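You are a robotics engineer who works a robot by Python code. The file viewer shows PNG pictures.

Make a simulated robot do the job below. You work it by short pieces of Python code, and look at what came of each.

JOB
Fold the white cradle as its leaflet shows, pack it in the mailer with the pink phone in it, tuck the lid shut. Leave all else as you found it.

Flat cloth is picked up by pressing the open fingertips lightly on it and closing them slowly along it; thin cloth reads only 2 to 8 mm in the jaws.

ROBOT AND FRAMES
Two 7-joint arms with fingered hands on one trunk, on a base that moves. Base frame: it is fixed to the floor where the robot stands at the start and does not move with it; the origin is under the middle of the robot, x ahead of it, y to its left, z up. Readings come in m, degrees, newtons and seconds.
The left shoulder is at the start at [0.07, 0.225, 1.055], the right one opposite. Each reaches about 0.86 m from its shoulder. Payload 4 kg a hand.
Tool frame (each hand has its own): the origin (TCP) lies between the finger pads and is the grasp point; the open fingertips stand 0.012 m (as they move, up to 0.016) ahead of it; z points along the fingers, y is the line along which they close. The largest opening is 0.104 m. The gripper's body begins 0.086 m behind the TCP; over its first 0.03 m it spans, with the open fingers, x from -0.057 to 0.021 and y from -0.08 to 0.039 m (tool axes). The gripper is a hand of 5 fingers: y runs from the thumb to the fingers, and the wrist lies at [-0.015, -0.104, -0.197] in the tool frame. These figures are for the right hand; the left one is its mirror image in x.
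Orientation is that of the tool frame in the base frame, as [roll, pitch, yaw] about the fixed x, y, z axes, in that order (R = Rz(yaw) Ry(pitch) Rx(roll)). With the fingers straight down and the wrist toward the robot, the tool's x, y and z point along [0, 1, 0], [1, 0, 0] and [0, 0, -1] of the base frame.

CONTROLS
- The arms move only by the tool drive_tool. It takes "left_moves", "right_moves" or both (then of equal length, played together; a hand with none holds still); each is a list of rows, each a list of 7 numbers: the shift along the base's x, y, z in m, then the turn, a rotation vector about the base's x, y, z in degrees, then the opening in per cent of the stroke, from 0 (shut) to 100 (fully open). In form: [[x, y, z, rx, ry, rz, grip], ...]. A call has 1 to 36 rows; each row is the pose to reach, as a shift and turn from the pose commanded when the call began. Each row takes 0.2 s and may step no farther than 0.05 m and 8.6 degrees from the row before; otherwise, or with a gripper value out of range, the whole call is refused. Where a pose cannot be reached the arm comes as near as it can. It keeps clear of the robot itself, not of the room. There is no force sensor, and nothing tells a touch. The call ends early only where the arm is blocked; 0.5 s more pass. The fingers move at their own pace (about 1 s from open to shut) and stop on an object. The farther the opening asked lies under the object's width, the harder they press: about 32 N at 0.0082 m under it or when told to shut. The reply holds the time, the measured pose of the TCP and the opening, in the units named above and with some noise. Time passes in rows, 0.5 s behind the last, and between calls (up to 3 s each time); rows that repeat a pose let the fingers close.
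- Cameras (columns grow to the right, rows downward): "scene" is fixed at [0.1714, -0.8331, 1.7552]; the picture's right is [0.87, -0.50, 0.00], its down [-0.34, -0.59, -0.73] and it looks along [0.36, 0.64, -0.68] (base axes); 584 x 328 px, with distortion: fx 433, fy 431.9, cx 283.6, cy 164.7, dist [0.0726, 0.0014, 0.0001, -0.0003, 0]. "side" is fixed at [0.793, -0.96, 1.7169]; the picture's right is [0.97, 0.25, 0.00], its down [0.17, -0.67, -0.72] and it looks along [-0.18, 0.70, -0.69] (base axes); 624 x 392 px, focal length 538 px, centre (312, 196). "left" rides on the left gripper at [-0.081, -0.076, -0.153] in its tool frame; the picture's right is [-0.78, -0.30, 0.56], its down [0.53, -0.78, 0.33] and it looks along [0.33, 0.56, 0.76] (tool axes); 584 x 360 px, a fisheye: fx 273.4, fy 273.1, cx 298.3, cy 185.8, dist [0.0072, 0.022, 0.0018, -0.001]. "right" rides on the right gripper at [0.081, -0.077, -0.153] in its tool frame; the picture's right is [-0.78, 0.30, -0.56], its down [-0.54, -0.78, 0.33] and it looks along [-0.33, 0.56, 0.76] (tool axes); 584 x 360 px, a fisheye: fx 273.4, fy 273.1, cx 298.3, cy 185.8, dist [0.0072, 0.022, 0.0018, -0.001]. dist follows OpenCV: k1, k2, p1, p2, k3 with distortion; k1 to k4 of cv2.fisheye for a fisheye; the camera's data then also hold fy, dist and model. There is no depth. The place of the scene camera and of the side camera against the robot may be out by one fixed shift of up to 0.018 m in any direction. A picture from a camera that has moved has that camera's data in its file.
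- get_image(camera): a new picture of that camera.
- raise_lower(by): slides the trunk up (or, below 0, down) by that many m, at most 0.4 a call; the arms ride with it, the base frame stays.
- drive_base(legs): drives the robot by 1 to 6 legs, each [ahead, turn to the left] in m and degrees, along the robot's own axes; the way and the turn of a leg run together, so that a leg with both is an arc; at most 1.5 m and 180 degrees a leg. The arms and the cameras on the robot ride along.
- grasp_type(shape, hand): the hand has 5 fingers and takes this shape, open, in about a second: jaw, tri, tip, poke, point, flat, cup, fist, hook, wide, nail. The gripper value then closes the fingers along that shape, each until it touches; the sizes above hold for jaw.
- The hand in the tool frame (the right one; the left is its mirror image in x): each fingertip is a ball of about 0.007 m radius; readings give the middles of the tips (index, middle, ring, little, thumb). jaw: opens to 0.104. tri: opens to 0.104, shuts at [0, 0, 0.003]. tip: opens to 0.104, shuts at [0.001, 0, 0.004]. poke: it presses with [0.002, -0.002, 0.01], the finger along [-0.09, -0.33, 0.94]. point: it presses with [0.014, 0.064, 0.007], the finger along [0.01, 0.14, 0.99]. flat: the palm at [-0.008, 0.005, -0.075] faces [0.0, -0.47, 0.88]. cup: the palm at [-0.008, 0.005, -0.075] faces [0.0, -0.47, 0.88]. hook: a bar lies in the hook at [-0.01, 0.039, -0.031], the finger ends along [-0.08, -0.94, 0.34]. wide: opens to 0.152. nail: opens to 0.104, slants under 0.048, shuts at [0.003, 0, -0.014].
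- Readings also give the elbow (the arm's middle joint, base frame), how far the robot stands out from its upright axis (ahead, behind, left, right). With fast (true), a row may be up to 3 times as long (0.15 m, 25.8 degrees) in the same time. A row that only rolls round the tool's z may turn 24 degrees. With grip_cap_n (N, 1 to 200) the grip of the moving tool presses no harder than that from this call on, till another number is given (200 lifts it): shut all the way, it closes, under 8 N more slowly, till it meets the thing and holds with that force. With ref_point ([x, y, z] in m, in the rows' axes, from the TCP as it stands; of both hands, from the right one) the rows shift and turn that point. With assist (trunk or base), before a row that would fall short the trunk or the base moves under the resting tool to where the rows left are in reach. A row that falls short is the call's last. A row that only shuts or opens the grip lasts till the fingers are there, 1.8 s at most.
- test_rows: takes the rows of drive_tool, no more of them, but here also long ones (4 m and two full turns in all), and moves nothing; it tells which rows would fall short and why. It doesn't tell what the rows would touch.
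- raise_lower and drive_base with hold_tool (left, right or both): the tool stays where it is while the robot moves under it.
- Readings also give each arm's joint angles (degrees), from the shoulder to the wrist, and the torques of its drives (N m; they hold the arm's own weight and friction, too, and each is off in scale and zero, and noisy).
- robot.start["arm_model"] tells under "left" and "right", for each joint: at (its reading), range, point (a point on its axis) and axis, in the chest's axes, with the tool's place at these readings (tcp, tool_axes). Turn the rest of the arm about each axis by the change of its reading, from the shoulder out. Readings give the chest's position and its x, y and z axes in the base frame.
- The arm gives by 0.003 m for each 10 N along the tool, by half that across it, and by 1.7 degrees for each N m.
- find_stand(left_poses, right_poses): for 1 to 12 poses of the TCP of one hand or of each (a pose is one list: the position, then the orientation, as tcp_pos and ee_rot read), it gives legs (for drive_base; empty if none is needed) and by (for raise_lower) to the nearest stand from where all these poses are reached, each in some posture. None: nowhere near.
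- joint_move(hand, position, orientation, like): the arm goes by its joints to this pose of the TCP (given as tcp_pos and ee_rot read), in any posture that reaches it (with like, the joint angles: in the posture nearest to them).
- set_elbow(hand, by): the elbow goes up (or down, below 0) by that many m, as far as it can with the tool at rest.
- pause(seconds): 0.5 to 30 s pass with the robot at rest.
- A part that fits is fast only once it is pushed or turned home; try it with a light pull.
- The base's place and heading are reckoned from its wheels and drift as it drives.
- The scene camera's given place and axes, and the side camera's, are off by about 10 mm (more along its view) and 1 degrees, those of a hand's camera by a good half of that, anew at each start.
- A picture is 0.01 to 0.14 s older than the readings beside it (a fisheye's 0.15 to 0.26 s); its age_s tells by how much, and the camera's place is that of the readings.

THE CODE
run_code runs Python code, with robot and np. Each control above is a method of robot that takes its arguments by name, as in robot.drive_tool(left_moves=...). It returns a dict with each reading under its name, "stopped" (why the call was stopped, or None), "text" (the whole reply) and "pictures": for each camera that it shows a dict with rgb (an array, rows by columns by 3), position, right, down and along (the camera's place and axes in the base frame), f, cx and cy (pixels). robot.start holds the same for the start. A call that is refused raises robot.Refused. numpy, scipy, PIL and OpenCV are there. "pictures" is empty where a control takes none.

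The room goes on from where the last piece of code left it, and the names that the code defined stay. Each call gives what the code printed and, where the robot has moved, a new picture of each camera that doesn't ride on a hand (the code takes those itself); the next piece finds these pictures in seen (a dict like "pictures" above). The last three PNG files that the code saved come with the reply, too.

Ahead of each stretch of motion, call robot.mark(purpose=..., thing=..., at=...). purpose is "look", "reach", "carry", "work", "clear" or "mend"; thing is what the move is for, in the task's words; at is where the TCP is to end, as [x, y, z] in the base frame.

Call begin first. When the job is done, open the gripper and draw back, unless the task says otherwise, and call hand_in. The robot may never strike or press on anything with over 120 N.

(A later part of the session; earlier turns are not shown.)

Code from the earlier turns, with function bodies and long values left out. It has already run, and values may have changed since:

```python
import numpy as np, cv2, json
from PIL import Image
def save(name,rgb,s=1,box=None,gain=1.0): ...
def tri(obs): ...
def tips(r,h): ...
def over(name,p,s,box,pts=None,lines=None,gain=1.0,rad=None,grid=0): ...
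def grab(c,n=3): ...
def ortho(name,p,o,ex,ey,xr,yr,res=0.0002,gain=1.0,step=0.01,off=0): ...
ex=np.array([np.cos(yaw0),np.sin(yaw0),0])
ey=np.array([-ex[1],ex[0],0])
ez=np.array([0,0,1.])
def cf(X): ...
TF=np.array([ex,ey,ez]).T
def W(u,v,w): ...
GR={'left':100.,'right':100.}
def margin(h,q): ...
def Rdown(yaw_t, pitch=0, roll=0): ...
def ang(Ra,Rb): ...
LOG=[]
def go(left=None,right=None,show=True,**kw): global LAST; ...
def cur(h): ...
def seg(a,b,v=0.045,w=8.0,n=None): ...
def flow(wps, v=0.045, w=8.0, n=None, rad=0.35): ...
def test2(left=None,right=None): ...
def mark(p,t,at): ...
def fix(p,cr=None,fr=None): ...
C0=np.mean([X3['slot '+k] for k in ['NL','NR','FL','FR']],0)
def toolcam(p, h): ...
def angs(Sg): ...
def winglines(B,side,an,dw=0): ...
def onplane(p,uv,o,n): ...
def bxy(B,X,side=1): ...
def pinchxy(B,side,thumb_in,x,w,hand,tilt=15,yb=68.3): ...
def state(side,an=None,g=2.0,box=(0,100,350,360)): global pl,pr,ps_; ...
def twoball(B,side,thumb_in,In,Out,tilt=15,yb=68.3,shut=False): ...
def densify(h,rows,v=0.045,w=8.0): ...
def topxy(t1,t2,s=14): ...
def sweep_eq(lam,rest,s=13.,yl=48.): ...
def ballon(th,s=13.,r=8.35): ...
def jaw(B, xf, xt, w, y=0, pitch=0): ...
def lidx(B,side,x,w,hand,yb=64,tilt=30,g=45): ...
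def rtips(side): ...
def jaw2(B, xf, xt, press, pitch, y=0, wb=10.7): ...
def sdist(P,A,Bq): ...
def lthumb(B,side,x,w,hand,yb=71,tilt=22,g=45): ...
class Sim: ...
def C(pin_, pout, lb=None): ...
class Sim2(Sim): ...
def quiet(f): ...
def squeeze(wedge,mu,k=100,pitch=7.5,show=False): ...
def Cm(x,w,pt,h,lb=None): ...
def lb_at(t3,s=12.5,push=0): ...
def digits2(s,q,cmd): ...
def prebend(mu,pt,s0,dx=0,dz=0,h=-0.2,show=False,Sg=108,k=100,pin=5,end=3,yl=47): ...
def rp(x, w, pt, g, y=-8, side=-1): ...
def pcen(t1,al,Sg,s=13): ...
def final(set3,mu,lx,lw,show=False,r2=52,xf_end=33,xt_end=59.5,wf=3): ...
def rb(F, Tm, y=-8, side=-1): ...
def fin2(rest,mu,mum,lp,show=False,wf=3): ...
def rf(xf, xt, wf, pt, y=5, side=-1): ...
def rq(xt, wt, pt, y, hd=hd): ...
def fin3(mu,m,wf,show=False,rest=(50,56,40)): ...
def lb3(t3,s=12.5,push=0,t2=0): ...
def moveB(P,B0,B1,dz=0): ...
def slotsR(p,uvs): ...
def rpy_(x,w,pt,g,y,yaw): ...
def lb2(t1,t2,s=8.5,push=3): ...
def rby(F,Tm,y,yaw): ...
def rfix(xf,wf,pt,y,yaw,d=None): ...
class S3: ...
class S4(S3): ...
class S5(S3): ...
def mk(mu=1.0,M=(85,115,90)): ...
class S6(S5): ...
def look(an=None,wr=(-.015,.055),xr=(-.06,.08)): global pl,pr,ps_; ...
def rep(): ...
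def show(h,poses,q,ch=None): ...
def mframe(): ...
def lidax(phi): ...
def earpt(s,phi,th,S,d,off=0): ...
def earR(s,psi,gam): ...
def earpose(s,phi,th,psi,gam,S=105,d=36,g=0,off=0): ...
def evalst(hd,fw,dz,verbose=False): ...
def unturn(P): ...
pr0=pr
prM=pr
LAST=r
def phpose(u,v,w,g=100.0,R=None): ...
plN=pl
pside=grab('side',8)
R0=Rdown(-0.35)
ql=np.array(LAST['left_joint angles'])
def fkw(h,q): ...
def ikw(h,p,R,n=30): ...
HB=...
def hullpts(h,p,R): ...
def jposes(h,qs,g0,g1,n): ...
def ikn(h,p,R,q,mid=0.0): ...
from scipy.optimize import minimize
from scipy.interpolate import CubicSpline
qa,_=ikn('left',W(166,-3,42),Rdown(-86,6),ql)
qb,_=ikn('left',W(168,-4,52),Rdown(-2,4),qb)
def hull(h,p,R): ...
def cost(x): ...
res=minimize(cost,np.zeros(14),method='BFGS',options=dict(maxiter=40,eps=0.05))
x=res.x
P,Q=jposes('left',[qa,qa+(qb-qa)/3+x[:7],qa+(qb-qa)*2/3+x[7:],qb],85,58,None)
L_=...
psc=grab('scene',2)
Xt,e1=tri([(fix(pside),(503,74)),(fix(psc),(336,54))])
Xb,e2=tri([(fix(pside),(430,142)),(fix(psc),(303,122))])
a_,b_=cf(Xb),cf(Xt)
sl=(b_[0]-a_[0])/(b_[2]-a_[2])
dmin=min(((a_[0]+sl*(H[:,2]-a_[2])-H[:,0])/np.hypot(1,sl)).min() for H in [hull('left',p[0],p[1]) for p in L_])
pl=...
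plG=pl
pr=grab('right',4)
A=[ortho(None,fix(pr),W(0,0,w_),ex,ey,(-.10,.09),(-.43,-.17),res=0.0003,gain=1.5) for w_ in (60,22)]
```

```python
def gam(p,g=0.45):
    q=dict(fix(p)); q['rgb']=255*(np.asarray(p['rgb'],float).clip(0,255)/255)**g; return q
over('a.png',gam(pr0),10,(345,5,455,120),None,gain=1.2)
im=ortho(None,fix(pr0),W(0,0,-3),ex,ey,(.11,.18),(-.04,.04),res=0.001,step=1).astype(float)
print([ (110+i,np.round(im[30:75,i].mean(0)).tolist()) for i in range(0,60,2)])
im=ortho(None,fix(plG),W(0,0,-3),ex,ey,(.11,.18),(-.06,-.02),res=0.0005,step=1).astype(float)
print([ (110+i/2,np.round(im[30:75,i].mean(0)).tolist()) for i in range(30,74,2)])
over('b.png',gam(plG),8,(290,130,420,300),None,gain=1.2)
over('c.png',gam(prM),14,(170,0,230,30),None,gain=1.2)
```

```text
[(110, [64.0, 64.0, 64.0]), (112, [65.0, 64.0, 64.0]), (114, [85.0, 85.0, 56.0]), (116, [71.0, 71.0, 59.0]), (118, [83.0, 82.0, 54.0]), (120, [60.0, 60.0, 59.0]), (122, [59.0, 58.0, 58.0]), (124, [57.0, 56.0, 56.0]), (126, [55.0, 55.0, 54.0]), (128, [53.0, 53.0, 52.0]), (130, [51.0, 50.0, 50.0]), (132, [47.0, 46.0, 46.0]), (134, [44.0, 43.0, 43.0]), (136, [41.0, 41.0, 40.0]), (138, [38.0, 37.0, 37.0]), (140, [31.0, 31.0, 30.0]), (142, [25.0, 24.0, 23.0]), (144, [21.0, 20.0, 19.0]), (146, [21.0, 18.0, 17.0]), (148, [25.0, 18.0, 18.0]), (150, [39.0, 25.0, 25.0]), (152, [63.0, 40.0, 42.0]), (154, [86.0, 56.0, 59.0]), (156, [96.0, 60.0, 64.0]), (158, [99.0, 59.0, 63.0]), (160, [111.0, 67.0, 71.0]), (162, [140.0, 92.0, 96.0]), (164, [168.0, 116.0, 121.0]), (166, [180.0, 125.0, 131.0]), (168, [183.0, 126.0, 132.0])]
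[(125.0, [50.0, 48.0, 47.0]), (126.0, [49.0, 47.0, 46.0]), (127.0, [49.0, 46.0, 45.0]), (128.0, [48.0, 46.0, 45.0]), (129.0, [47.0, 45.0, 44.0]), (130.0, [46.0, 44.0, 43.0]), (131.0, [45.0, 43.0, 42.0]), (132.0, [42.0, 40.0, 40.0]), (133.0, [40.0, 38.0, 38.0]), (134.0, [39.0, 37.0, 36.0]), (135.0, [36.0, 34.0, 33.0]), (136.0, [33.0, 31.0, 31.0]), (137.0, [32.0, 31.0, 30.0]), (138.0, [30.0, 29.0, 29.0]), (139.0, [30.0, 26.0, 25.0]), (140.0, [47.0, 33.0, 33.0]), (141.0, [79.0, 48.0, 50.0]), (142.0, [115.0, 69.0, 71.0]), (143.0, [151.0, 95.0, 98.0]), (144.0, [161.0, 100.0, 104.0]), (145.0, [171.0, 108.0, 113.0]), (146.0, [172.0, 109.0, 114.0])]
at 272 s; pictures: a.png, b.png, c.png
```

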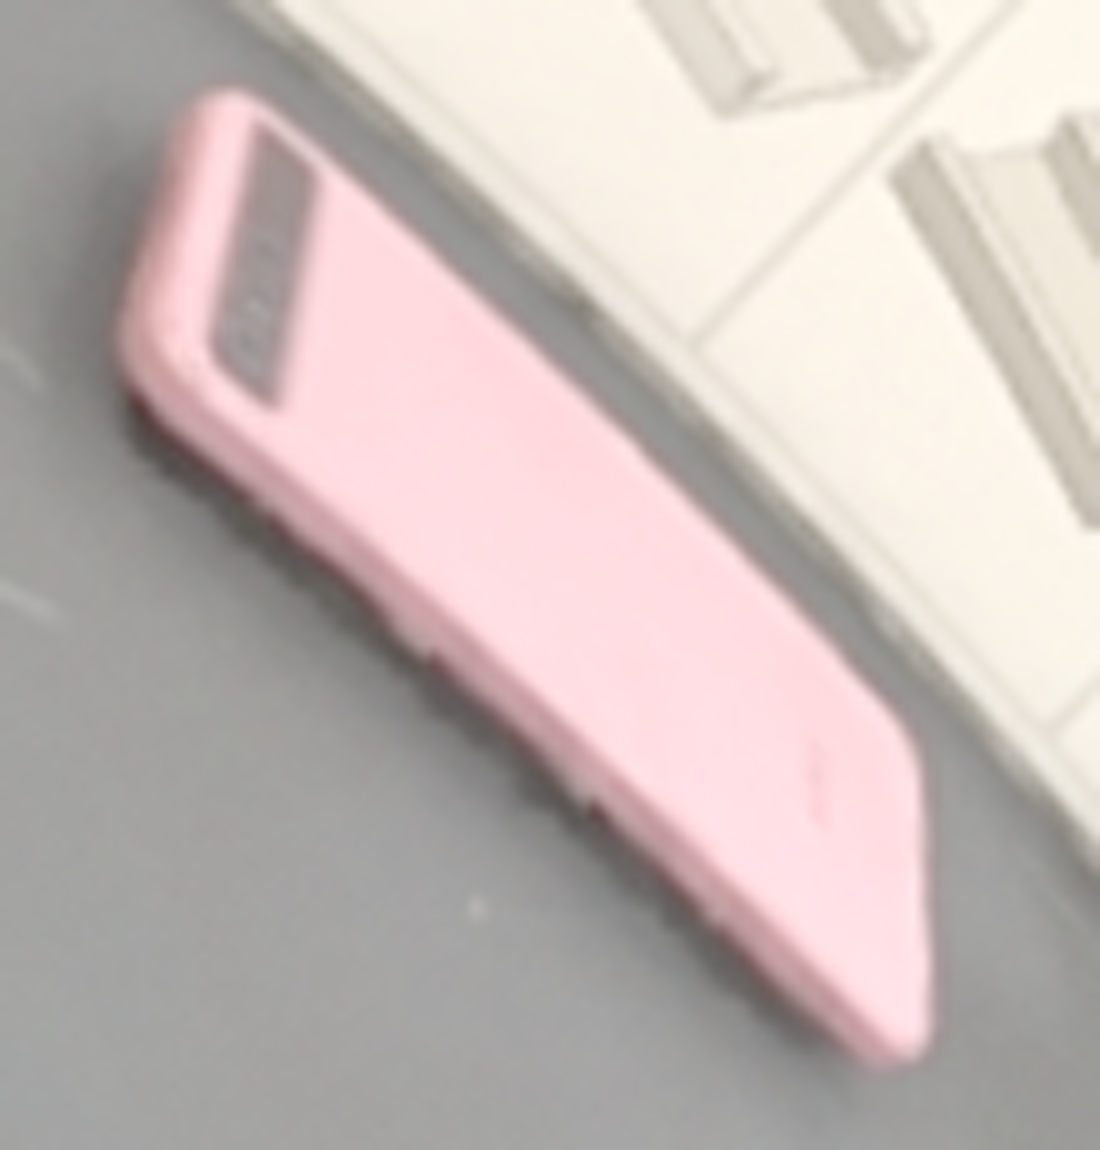

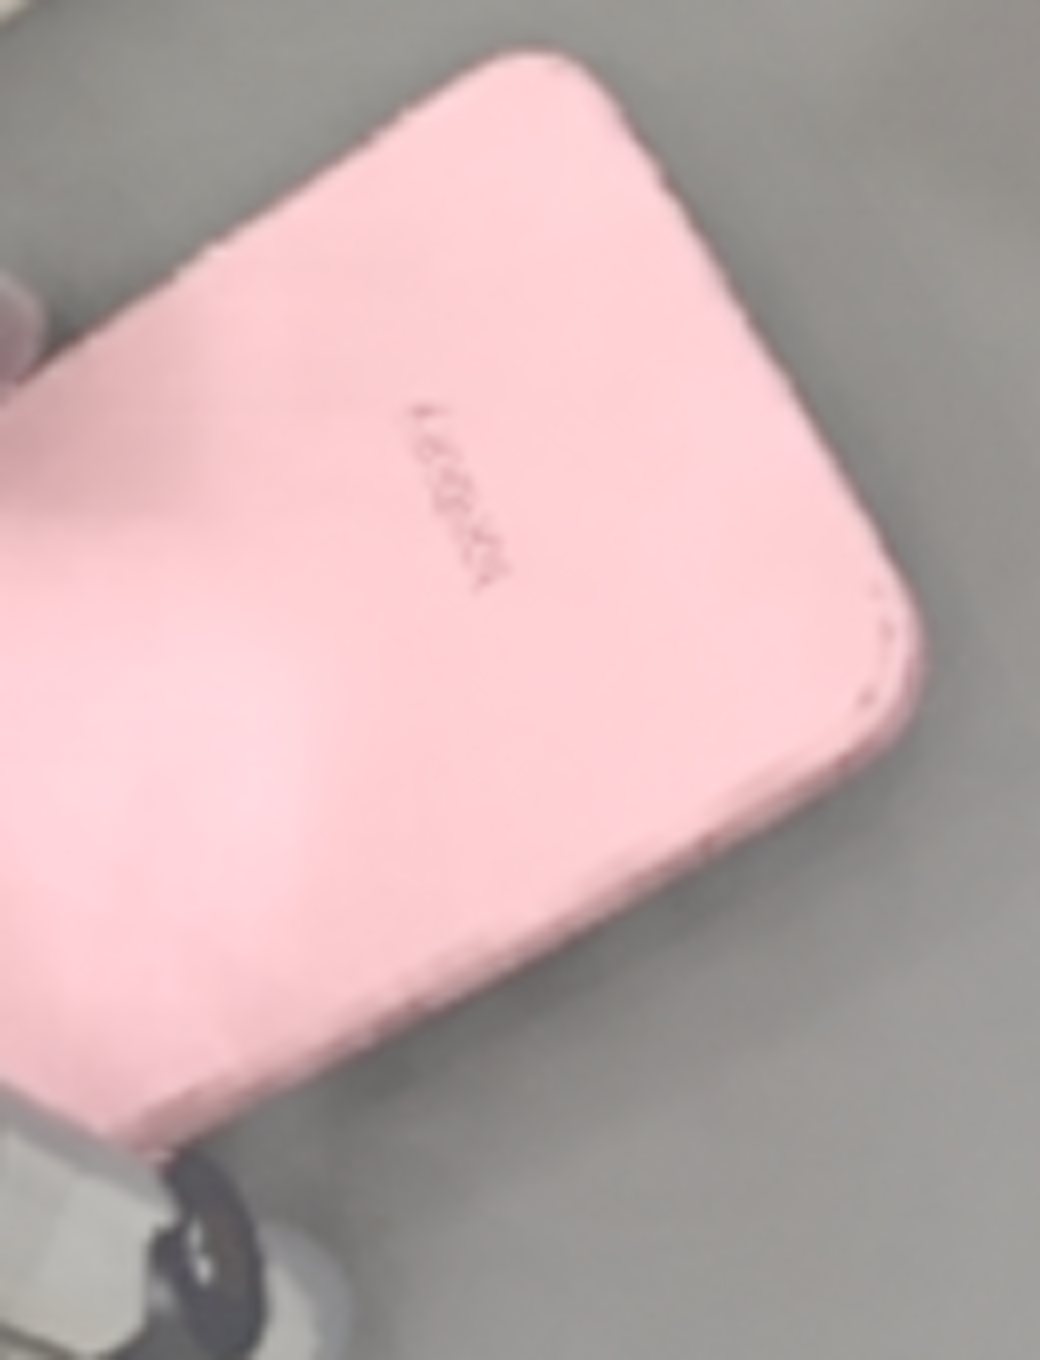

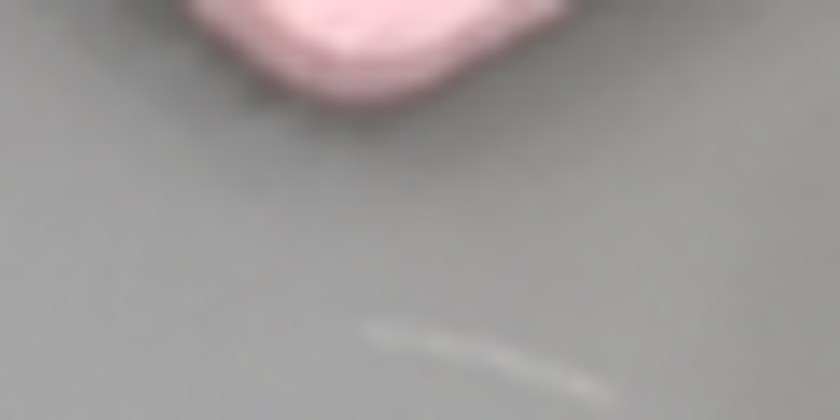

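```python
cl=cur('left')
up=(W(173,-2.4,36),R0,60.0)
mark('reach','pink phone',W(173,-2.4,13.8))
go(left=seg(cl,up,n=2),show=False)
r=robot.grasp_type(shape='tip',hand='left'); LAST=r; LOG.append(r); GR['left']=100.0; print(r['left_fingertips'])
dn=(W(173,-2.4,13.8),R0,84.0)
go(left=seg(cur('left'),dn,n=3)); print(LAST['left_fingertips'])
pl=grab('left',4); ps_=grab('side',4)
over('b.png',fix(pl),2.2,None,list(tips(LAST,'left')),gain=1.2,rad=0.007)
ortho('a.png',fix(ps_),W(0,-3,0),ex,ez,(.08,.28),(-.03,.13),res=0.0002,gain=1.0)
ortho('c.png',fix(pl),W(0,0,11),ex,ey,(.10,.25),(-.10,.09),res=0.00025,gain=1.3)
```

```text
NOTE ["left joints allow a turn about the tool's z of: [110.0, -100.0]"]
[[-0.0002, 0.0582, 0.0026], [0.0089, -0.0033, -0.0449], [0.0258, -0.0066, -0.0533], [0.0364, -0.008, -0.0573], [0.0002, -0.0591, 0.0014]]
NOTE ["left joints allow a turn about the tool's z of: [110.0, -100.0]"]
t 274.8 stopped None chest z 1.0585
left T [173.6  -1.2  15.3] err [0.6 1.2 1.5] rot err 0.2 gap 0.0944 q [105.4, 47.0, -121.6, 85.3, 64.7, -55.8, 75.4] tq [14.9, -1.65, 6.67, -1.52, -0.49, 0.2, 0.04]
    tips [[217.5, -0.7, 9.3], [170.0, 7.5, 63.6], [166.6, 23.5, 70.5], [165.2, 35.3, 77.4], [127.0, -1.4, 10.1]]
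[[0.0008, 0.0439, 0.0062], [0.0085, -0.0035, -0.0483], [0.0245, -0.007, -0.0553], [0.0363, -0.0084, -0.0622], [-0.0005, -0.0466, 0.005]]
at 275 s; pictures: scene, side, b.png, a.png, c.png
```

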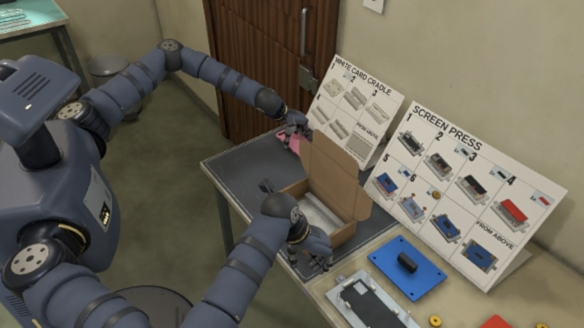

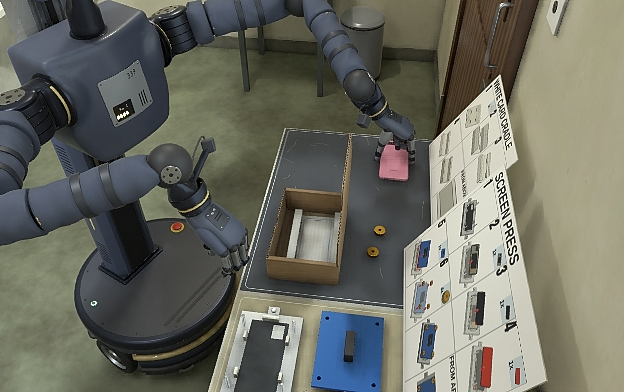

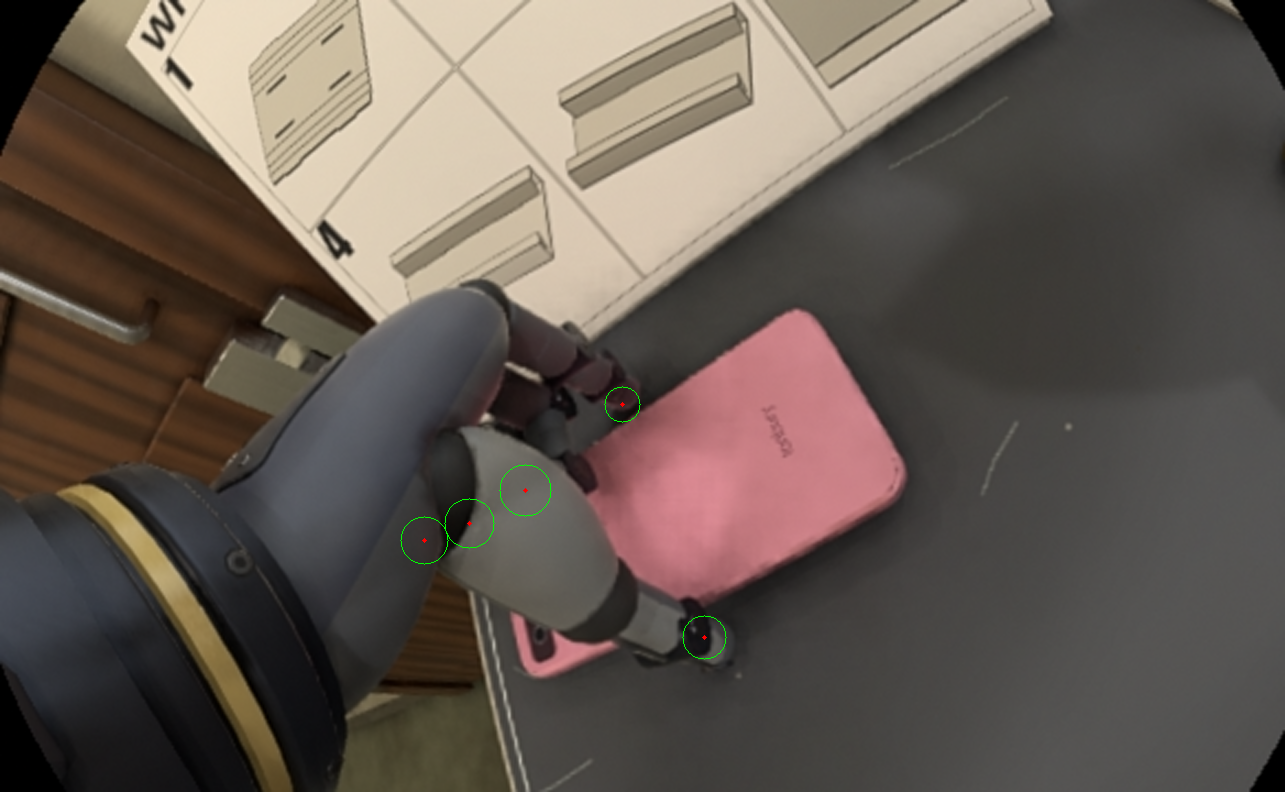

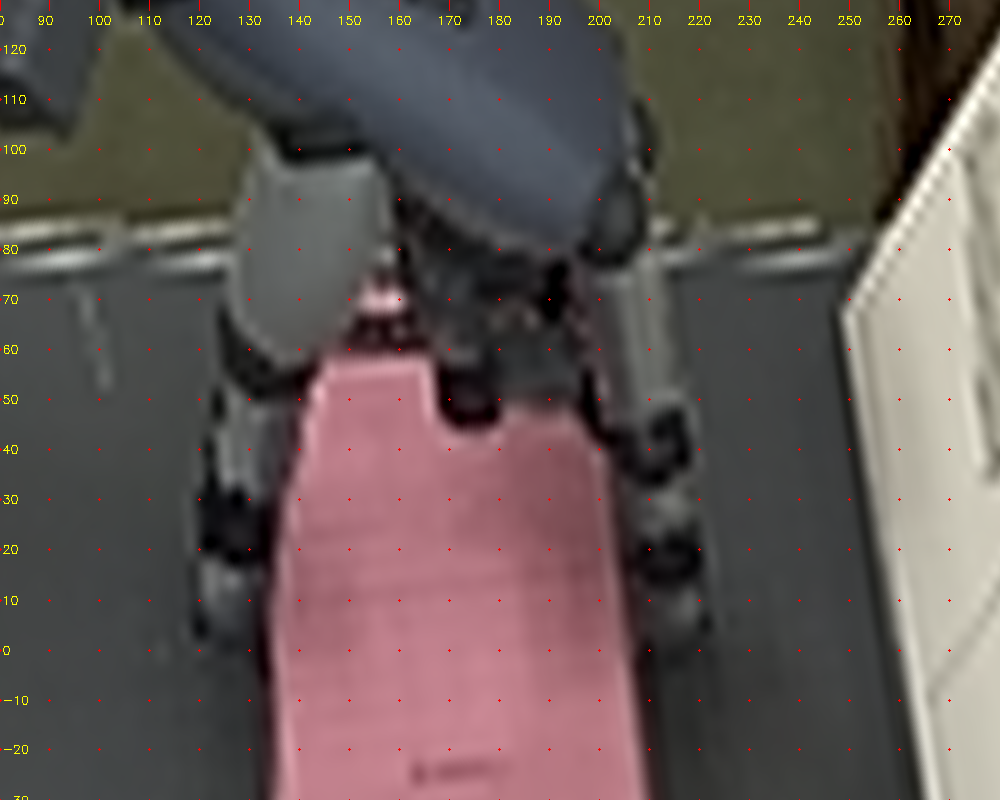

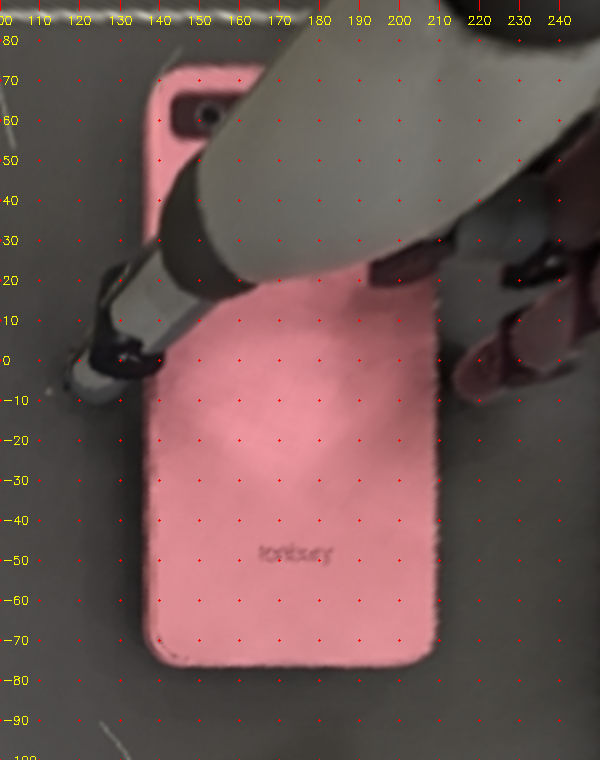

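```python
a=(W(172.7,-3.3,13.6),R0,40.0)
mark('reach','pink phone',a[0])
go(left=[(a[0],R0,80.0),a],grip_cap_n=22,show=False); print(LAST['left_fingertips'],LAST['left_finger_gap'])
mark('carry','pink phone',W(5,-298,33))
b=(W(170,-3.3,45),R0,40.0)
go(left=[(W(172.7,-3.3,19),R0,40.0),(W(172.3,-3.3,31),R0,40.0),b]); print(LAST['left_fingertips'])
pl=grab('left',4); ps_=grab('side',4)
over('b.png',fix(pl),2.2,None,list(tips(LAST,'left'))[::4],gain=1.2,rad=0.007)
save('a.png',ps_['rgb'],9,(350,90,440,200))
ortho('c.png',fix(pl),W(0,0,45.5),ex,ey,(.10,.25),(-.10,.09),res=0.00025,gain=1.3)
```

```text
NOTE ["left joints allow a turn about the tool's z of: [110.0, -100.0]"]
[[0.0005, 0.0387, 0.0067], [0.0092, -0.0027, -0.0573], [0.0248, -0.0059, -0.0645], [0.0355, -0.0068, -0.0691], [-0.0002, -0.0417, 0.0052]] 0.087
NOTE ["left joints allow a turn about the tool's z of: [110.0, -100.0]"]
t 276.9 stopped None chest z 1.0584
left T [171.5  -3.6  44.6] err [ 1.5 -0.3 -0.4] rot err 0.2 gap 0.0866 q [108.3, 47.7, -119.9, 86.6, 66.9, -59.2, 73.1] tq [16.42, -2.21, 7.59, -1.89, -0.45, 0.3, 0.01]
    tips [[210.5, -4.5, 38.4], [168.5, 5.6, 103.6], [167.0, 21.4, 111.1], [167.0, 33.3, 115.0], [129.8, -3.6, 39.3]]
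[[-0.0006, 0.039, 0.0063], [0.0092, -0.0029, -0.059], [0.025, -0.0044, -0.0665], [0.0369, -0.0045, -0.0704], [-0.0002, -0.0417, 0.0052]]
at 277 s; pictures: scene, side, b.png, a.png, c.png
```

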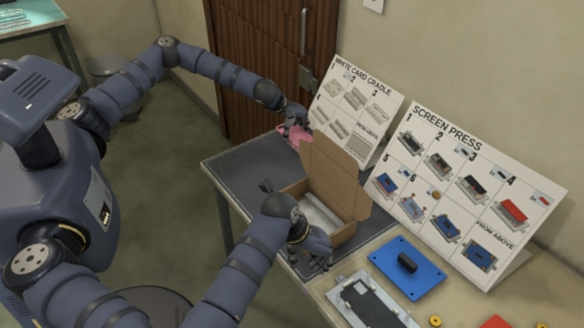

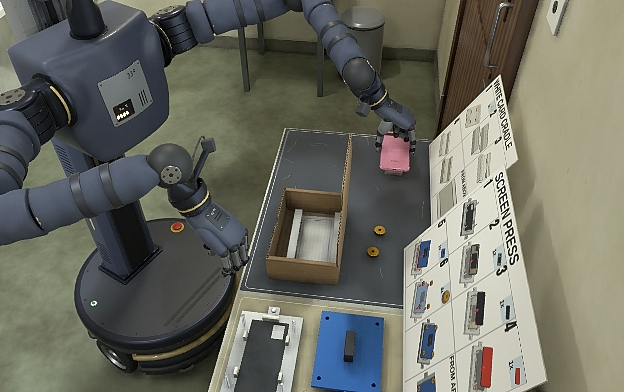

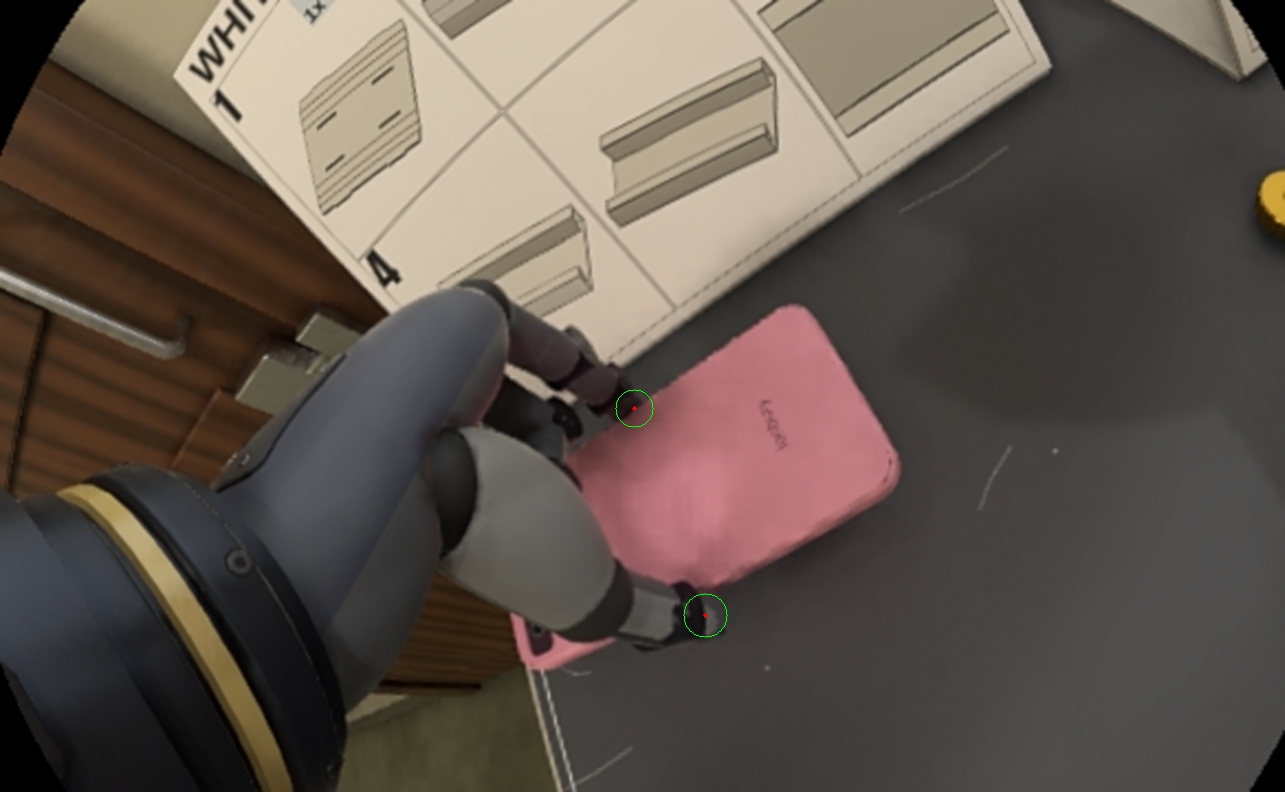

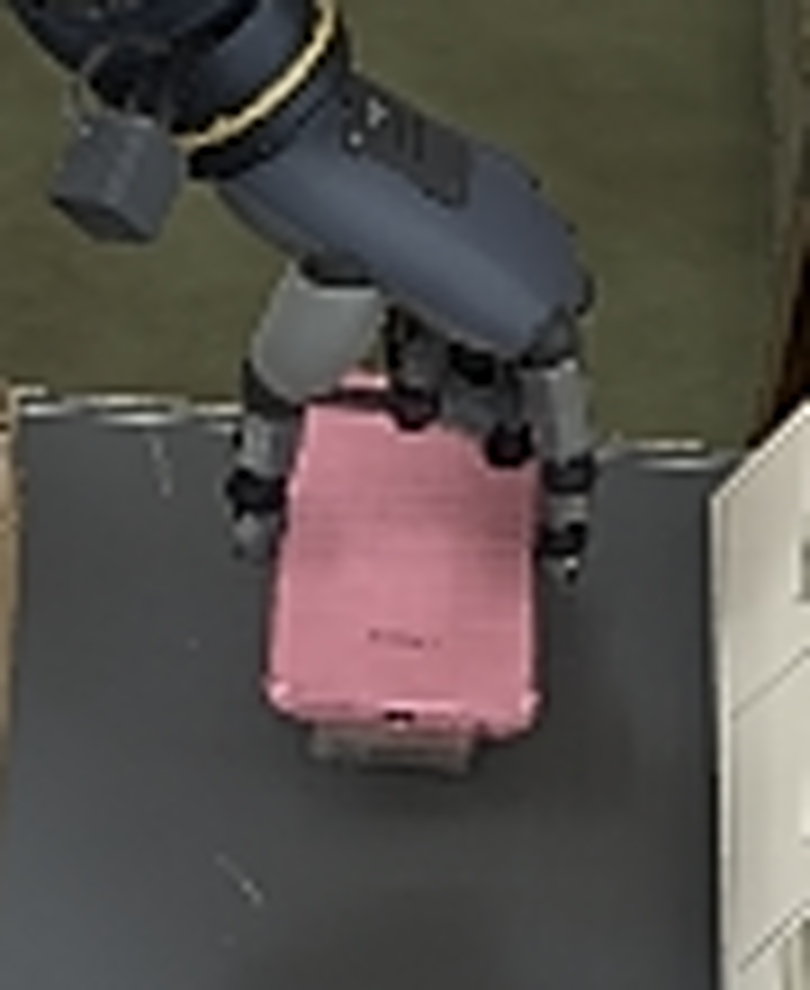

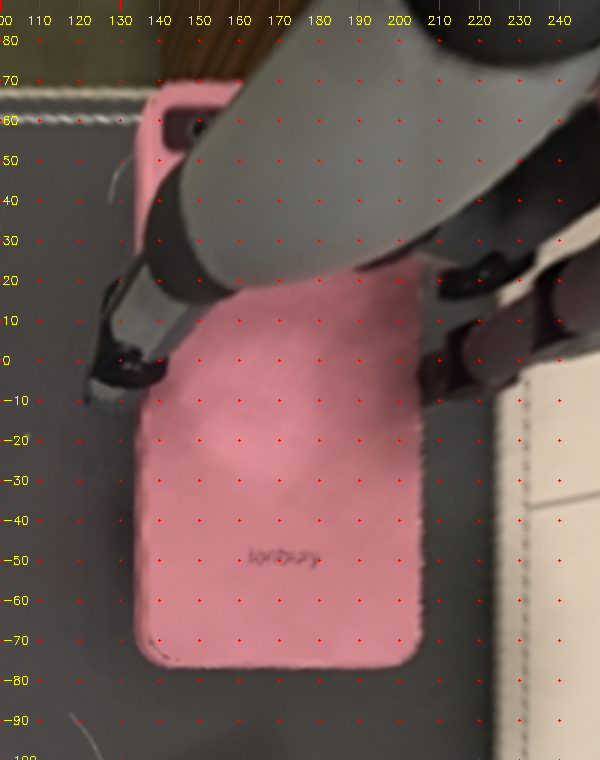

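```python
cl=cur('left'); g=40.0
R1=Rdown(1.0)
w1=(W(140,-3,85),R0,g); w2=(W(5,-25,112),R0,g); w3=(W(-8,-160,112),R1,g); w4=(W(-2,-298,108),R1,g); w5=(W(2,-298,62),R1,g)
L_=flow([cl,w1,w2,w3,w4,w5],v=0.035,rad=0.4)
print([cf(p[0]).tolist() for p in L_])
if test2(L_,None):
    mark('carry','pink phone',W(5,-298,35))
    go(left=L_); print(LAST['left_fingertips'])
    pl=grab('left',4); ps_=grab('side',4); pr=grab('right',4)
    over('b.png',fix(pl),2.2,None,list(tips(LAST,'left'))[::4],gain=1.3,rad=0.007)
    over('a.png',fix(pr),3,(0,0,400,230),None,gain=1.3)
    save('c.png',ps_['rgb'],7,(250,150,380,295))
```

```text
[[159.8, -3.2, 58.6], [137.4, -3.9, 82.4], [106.2, -8.5, 91.8], [73.3, -13.9, 98.3], [41.7, -20.4, 104.6], [18.3, -34.9, 109.1], [4.1, -58.2, 111.5], [-1.3, -90.0, 112.0], [-4.3, -123.8, 112.0], [-6.0, -157.6, 111.6], [-6.3, -191.5, 111.0], [-5.2, -225.4, 110.1], [-3.7, -259.3, 109.1], [-2.1, -290.7, 105.7], [0.5, -298.0, 78.9], [2.0, -298.0, 62.0]]
16 rows: every row is in reach
NOTE ["left joints allow a turn about the tool's z of: [140.0, -60.0]"]
t 281.0 stopped None chest z 1.0552
left T [   3.4 -297.3   62.7] err [1.4 0.7 0.7] rot err 0.3 gap 0.0866 q [106.0, 5.1, -111.7, 76.9, 73.1, -78.7, 100.4] tq [17.69, 2.94, 6.28, -2.85, -0.74, 0.01, -0.01]
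    tips [[42.4, -297.4, 56.3], [0.5, -288.2, 121.7], [-1.2, -272.4, 129.2], [-1.4, -260.5, 133.1], [-37.7, -298.9, 58.1]]
[[-0.0006, 0.039, 0.0063], [0.0092, -0.0029, -0.059], [0.025, -0.0044, -0.0665], [0.0369, -0.0045, -0.0704], [-0.0011, -0.0411, 0.0047]]
at 281 s; pictures: scene, side, b.png, a.png, c.png
```

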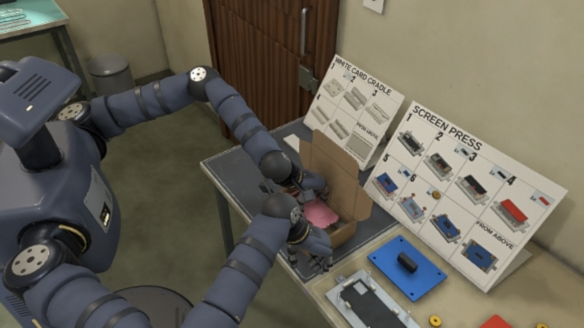

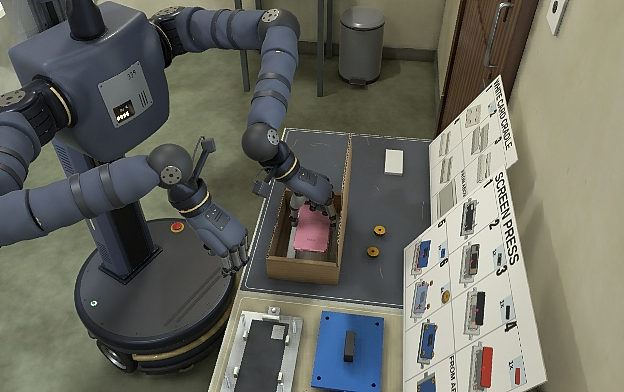

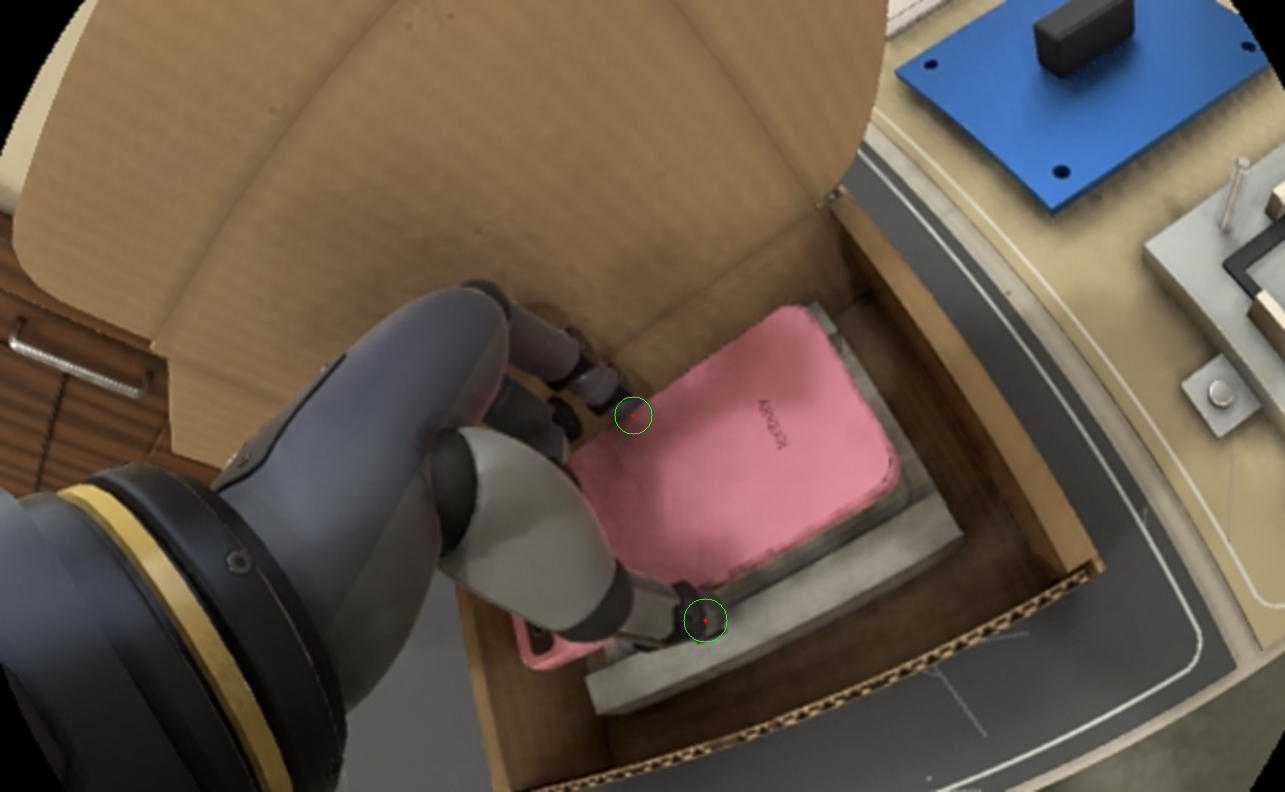

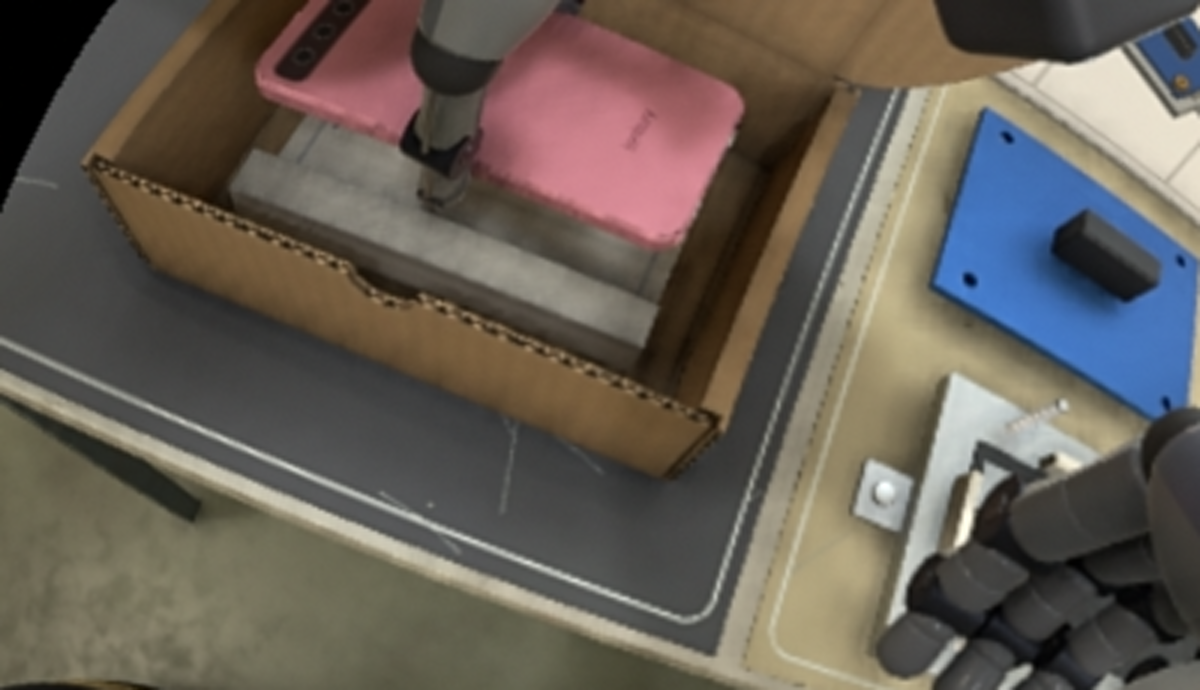

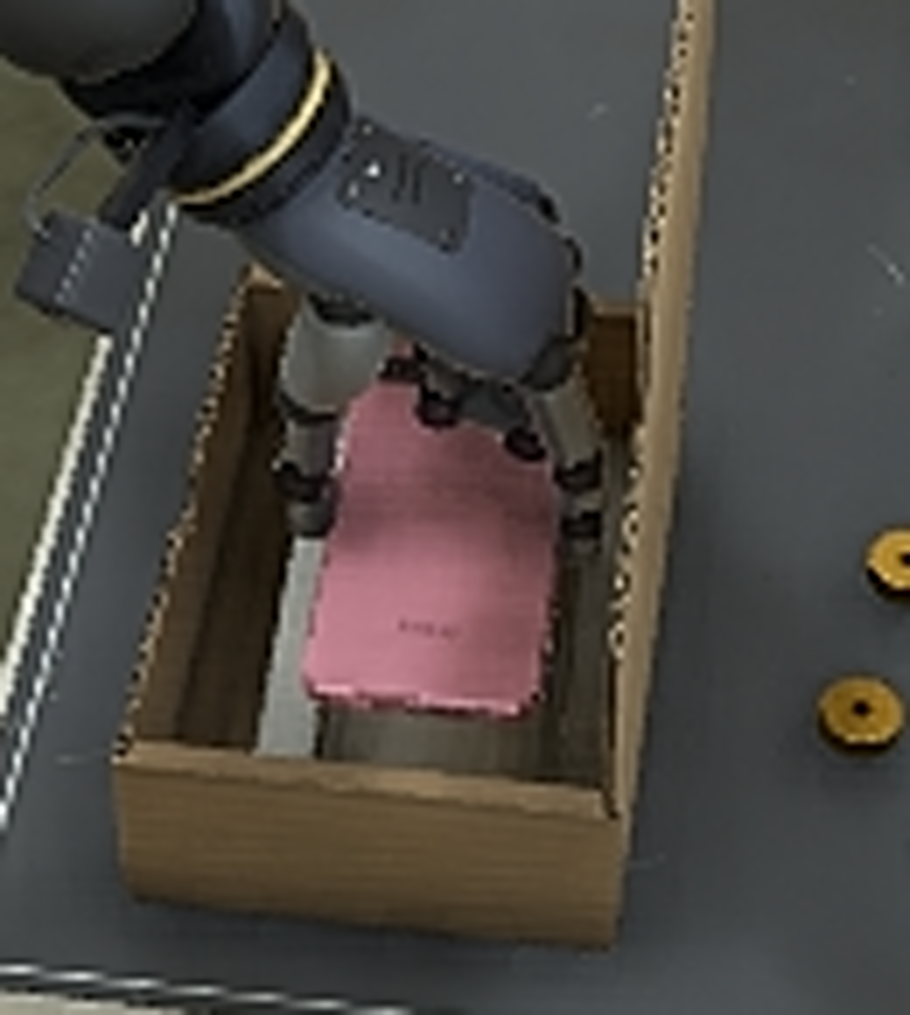

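```python
plM=pl; print(cf(np.array(fix(pl)['position'])))
A=[ortho(None,fix(pl),W(0,0,w_),ex,ey,(-.06,.075),(-.395,-.205),res=0.0002,gain=g_,step=.005*2) for w_,g_ in ((22,2.0),(62,1.6))]
Image.fromarray(np.hstack(A)).save('a.png')
A=[ortho(None,fix(pr),W(0,0,w_),ex,ey,(-.06,.075),(-.395,-.205),res=0.0002,gain=g_,step=.005*2) for w_,g_ in ((22,2.0),(62,1.6))]
Image.fromarray(np.hstack(A)).save('b.png')
A=[ortho(None,fix(pl),W(0,0,60),ex,ey,(-.09,.085),(-.42,-.19),res=0.0003,gain=1.6), ortho(None,fix(pl),W(67,0,0),-ey,ez,(.14,.46),(0.04,.27),res=0.0003,gain=1.5)]
h=min(map(len,A)); Image.fromarray(np.hstack([a[:h] for a in A])).save('c.png')
```

```text
[ -77.8 -380.4  220.8]
at 281 s; pictures: a.png, b.png, c.png
```

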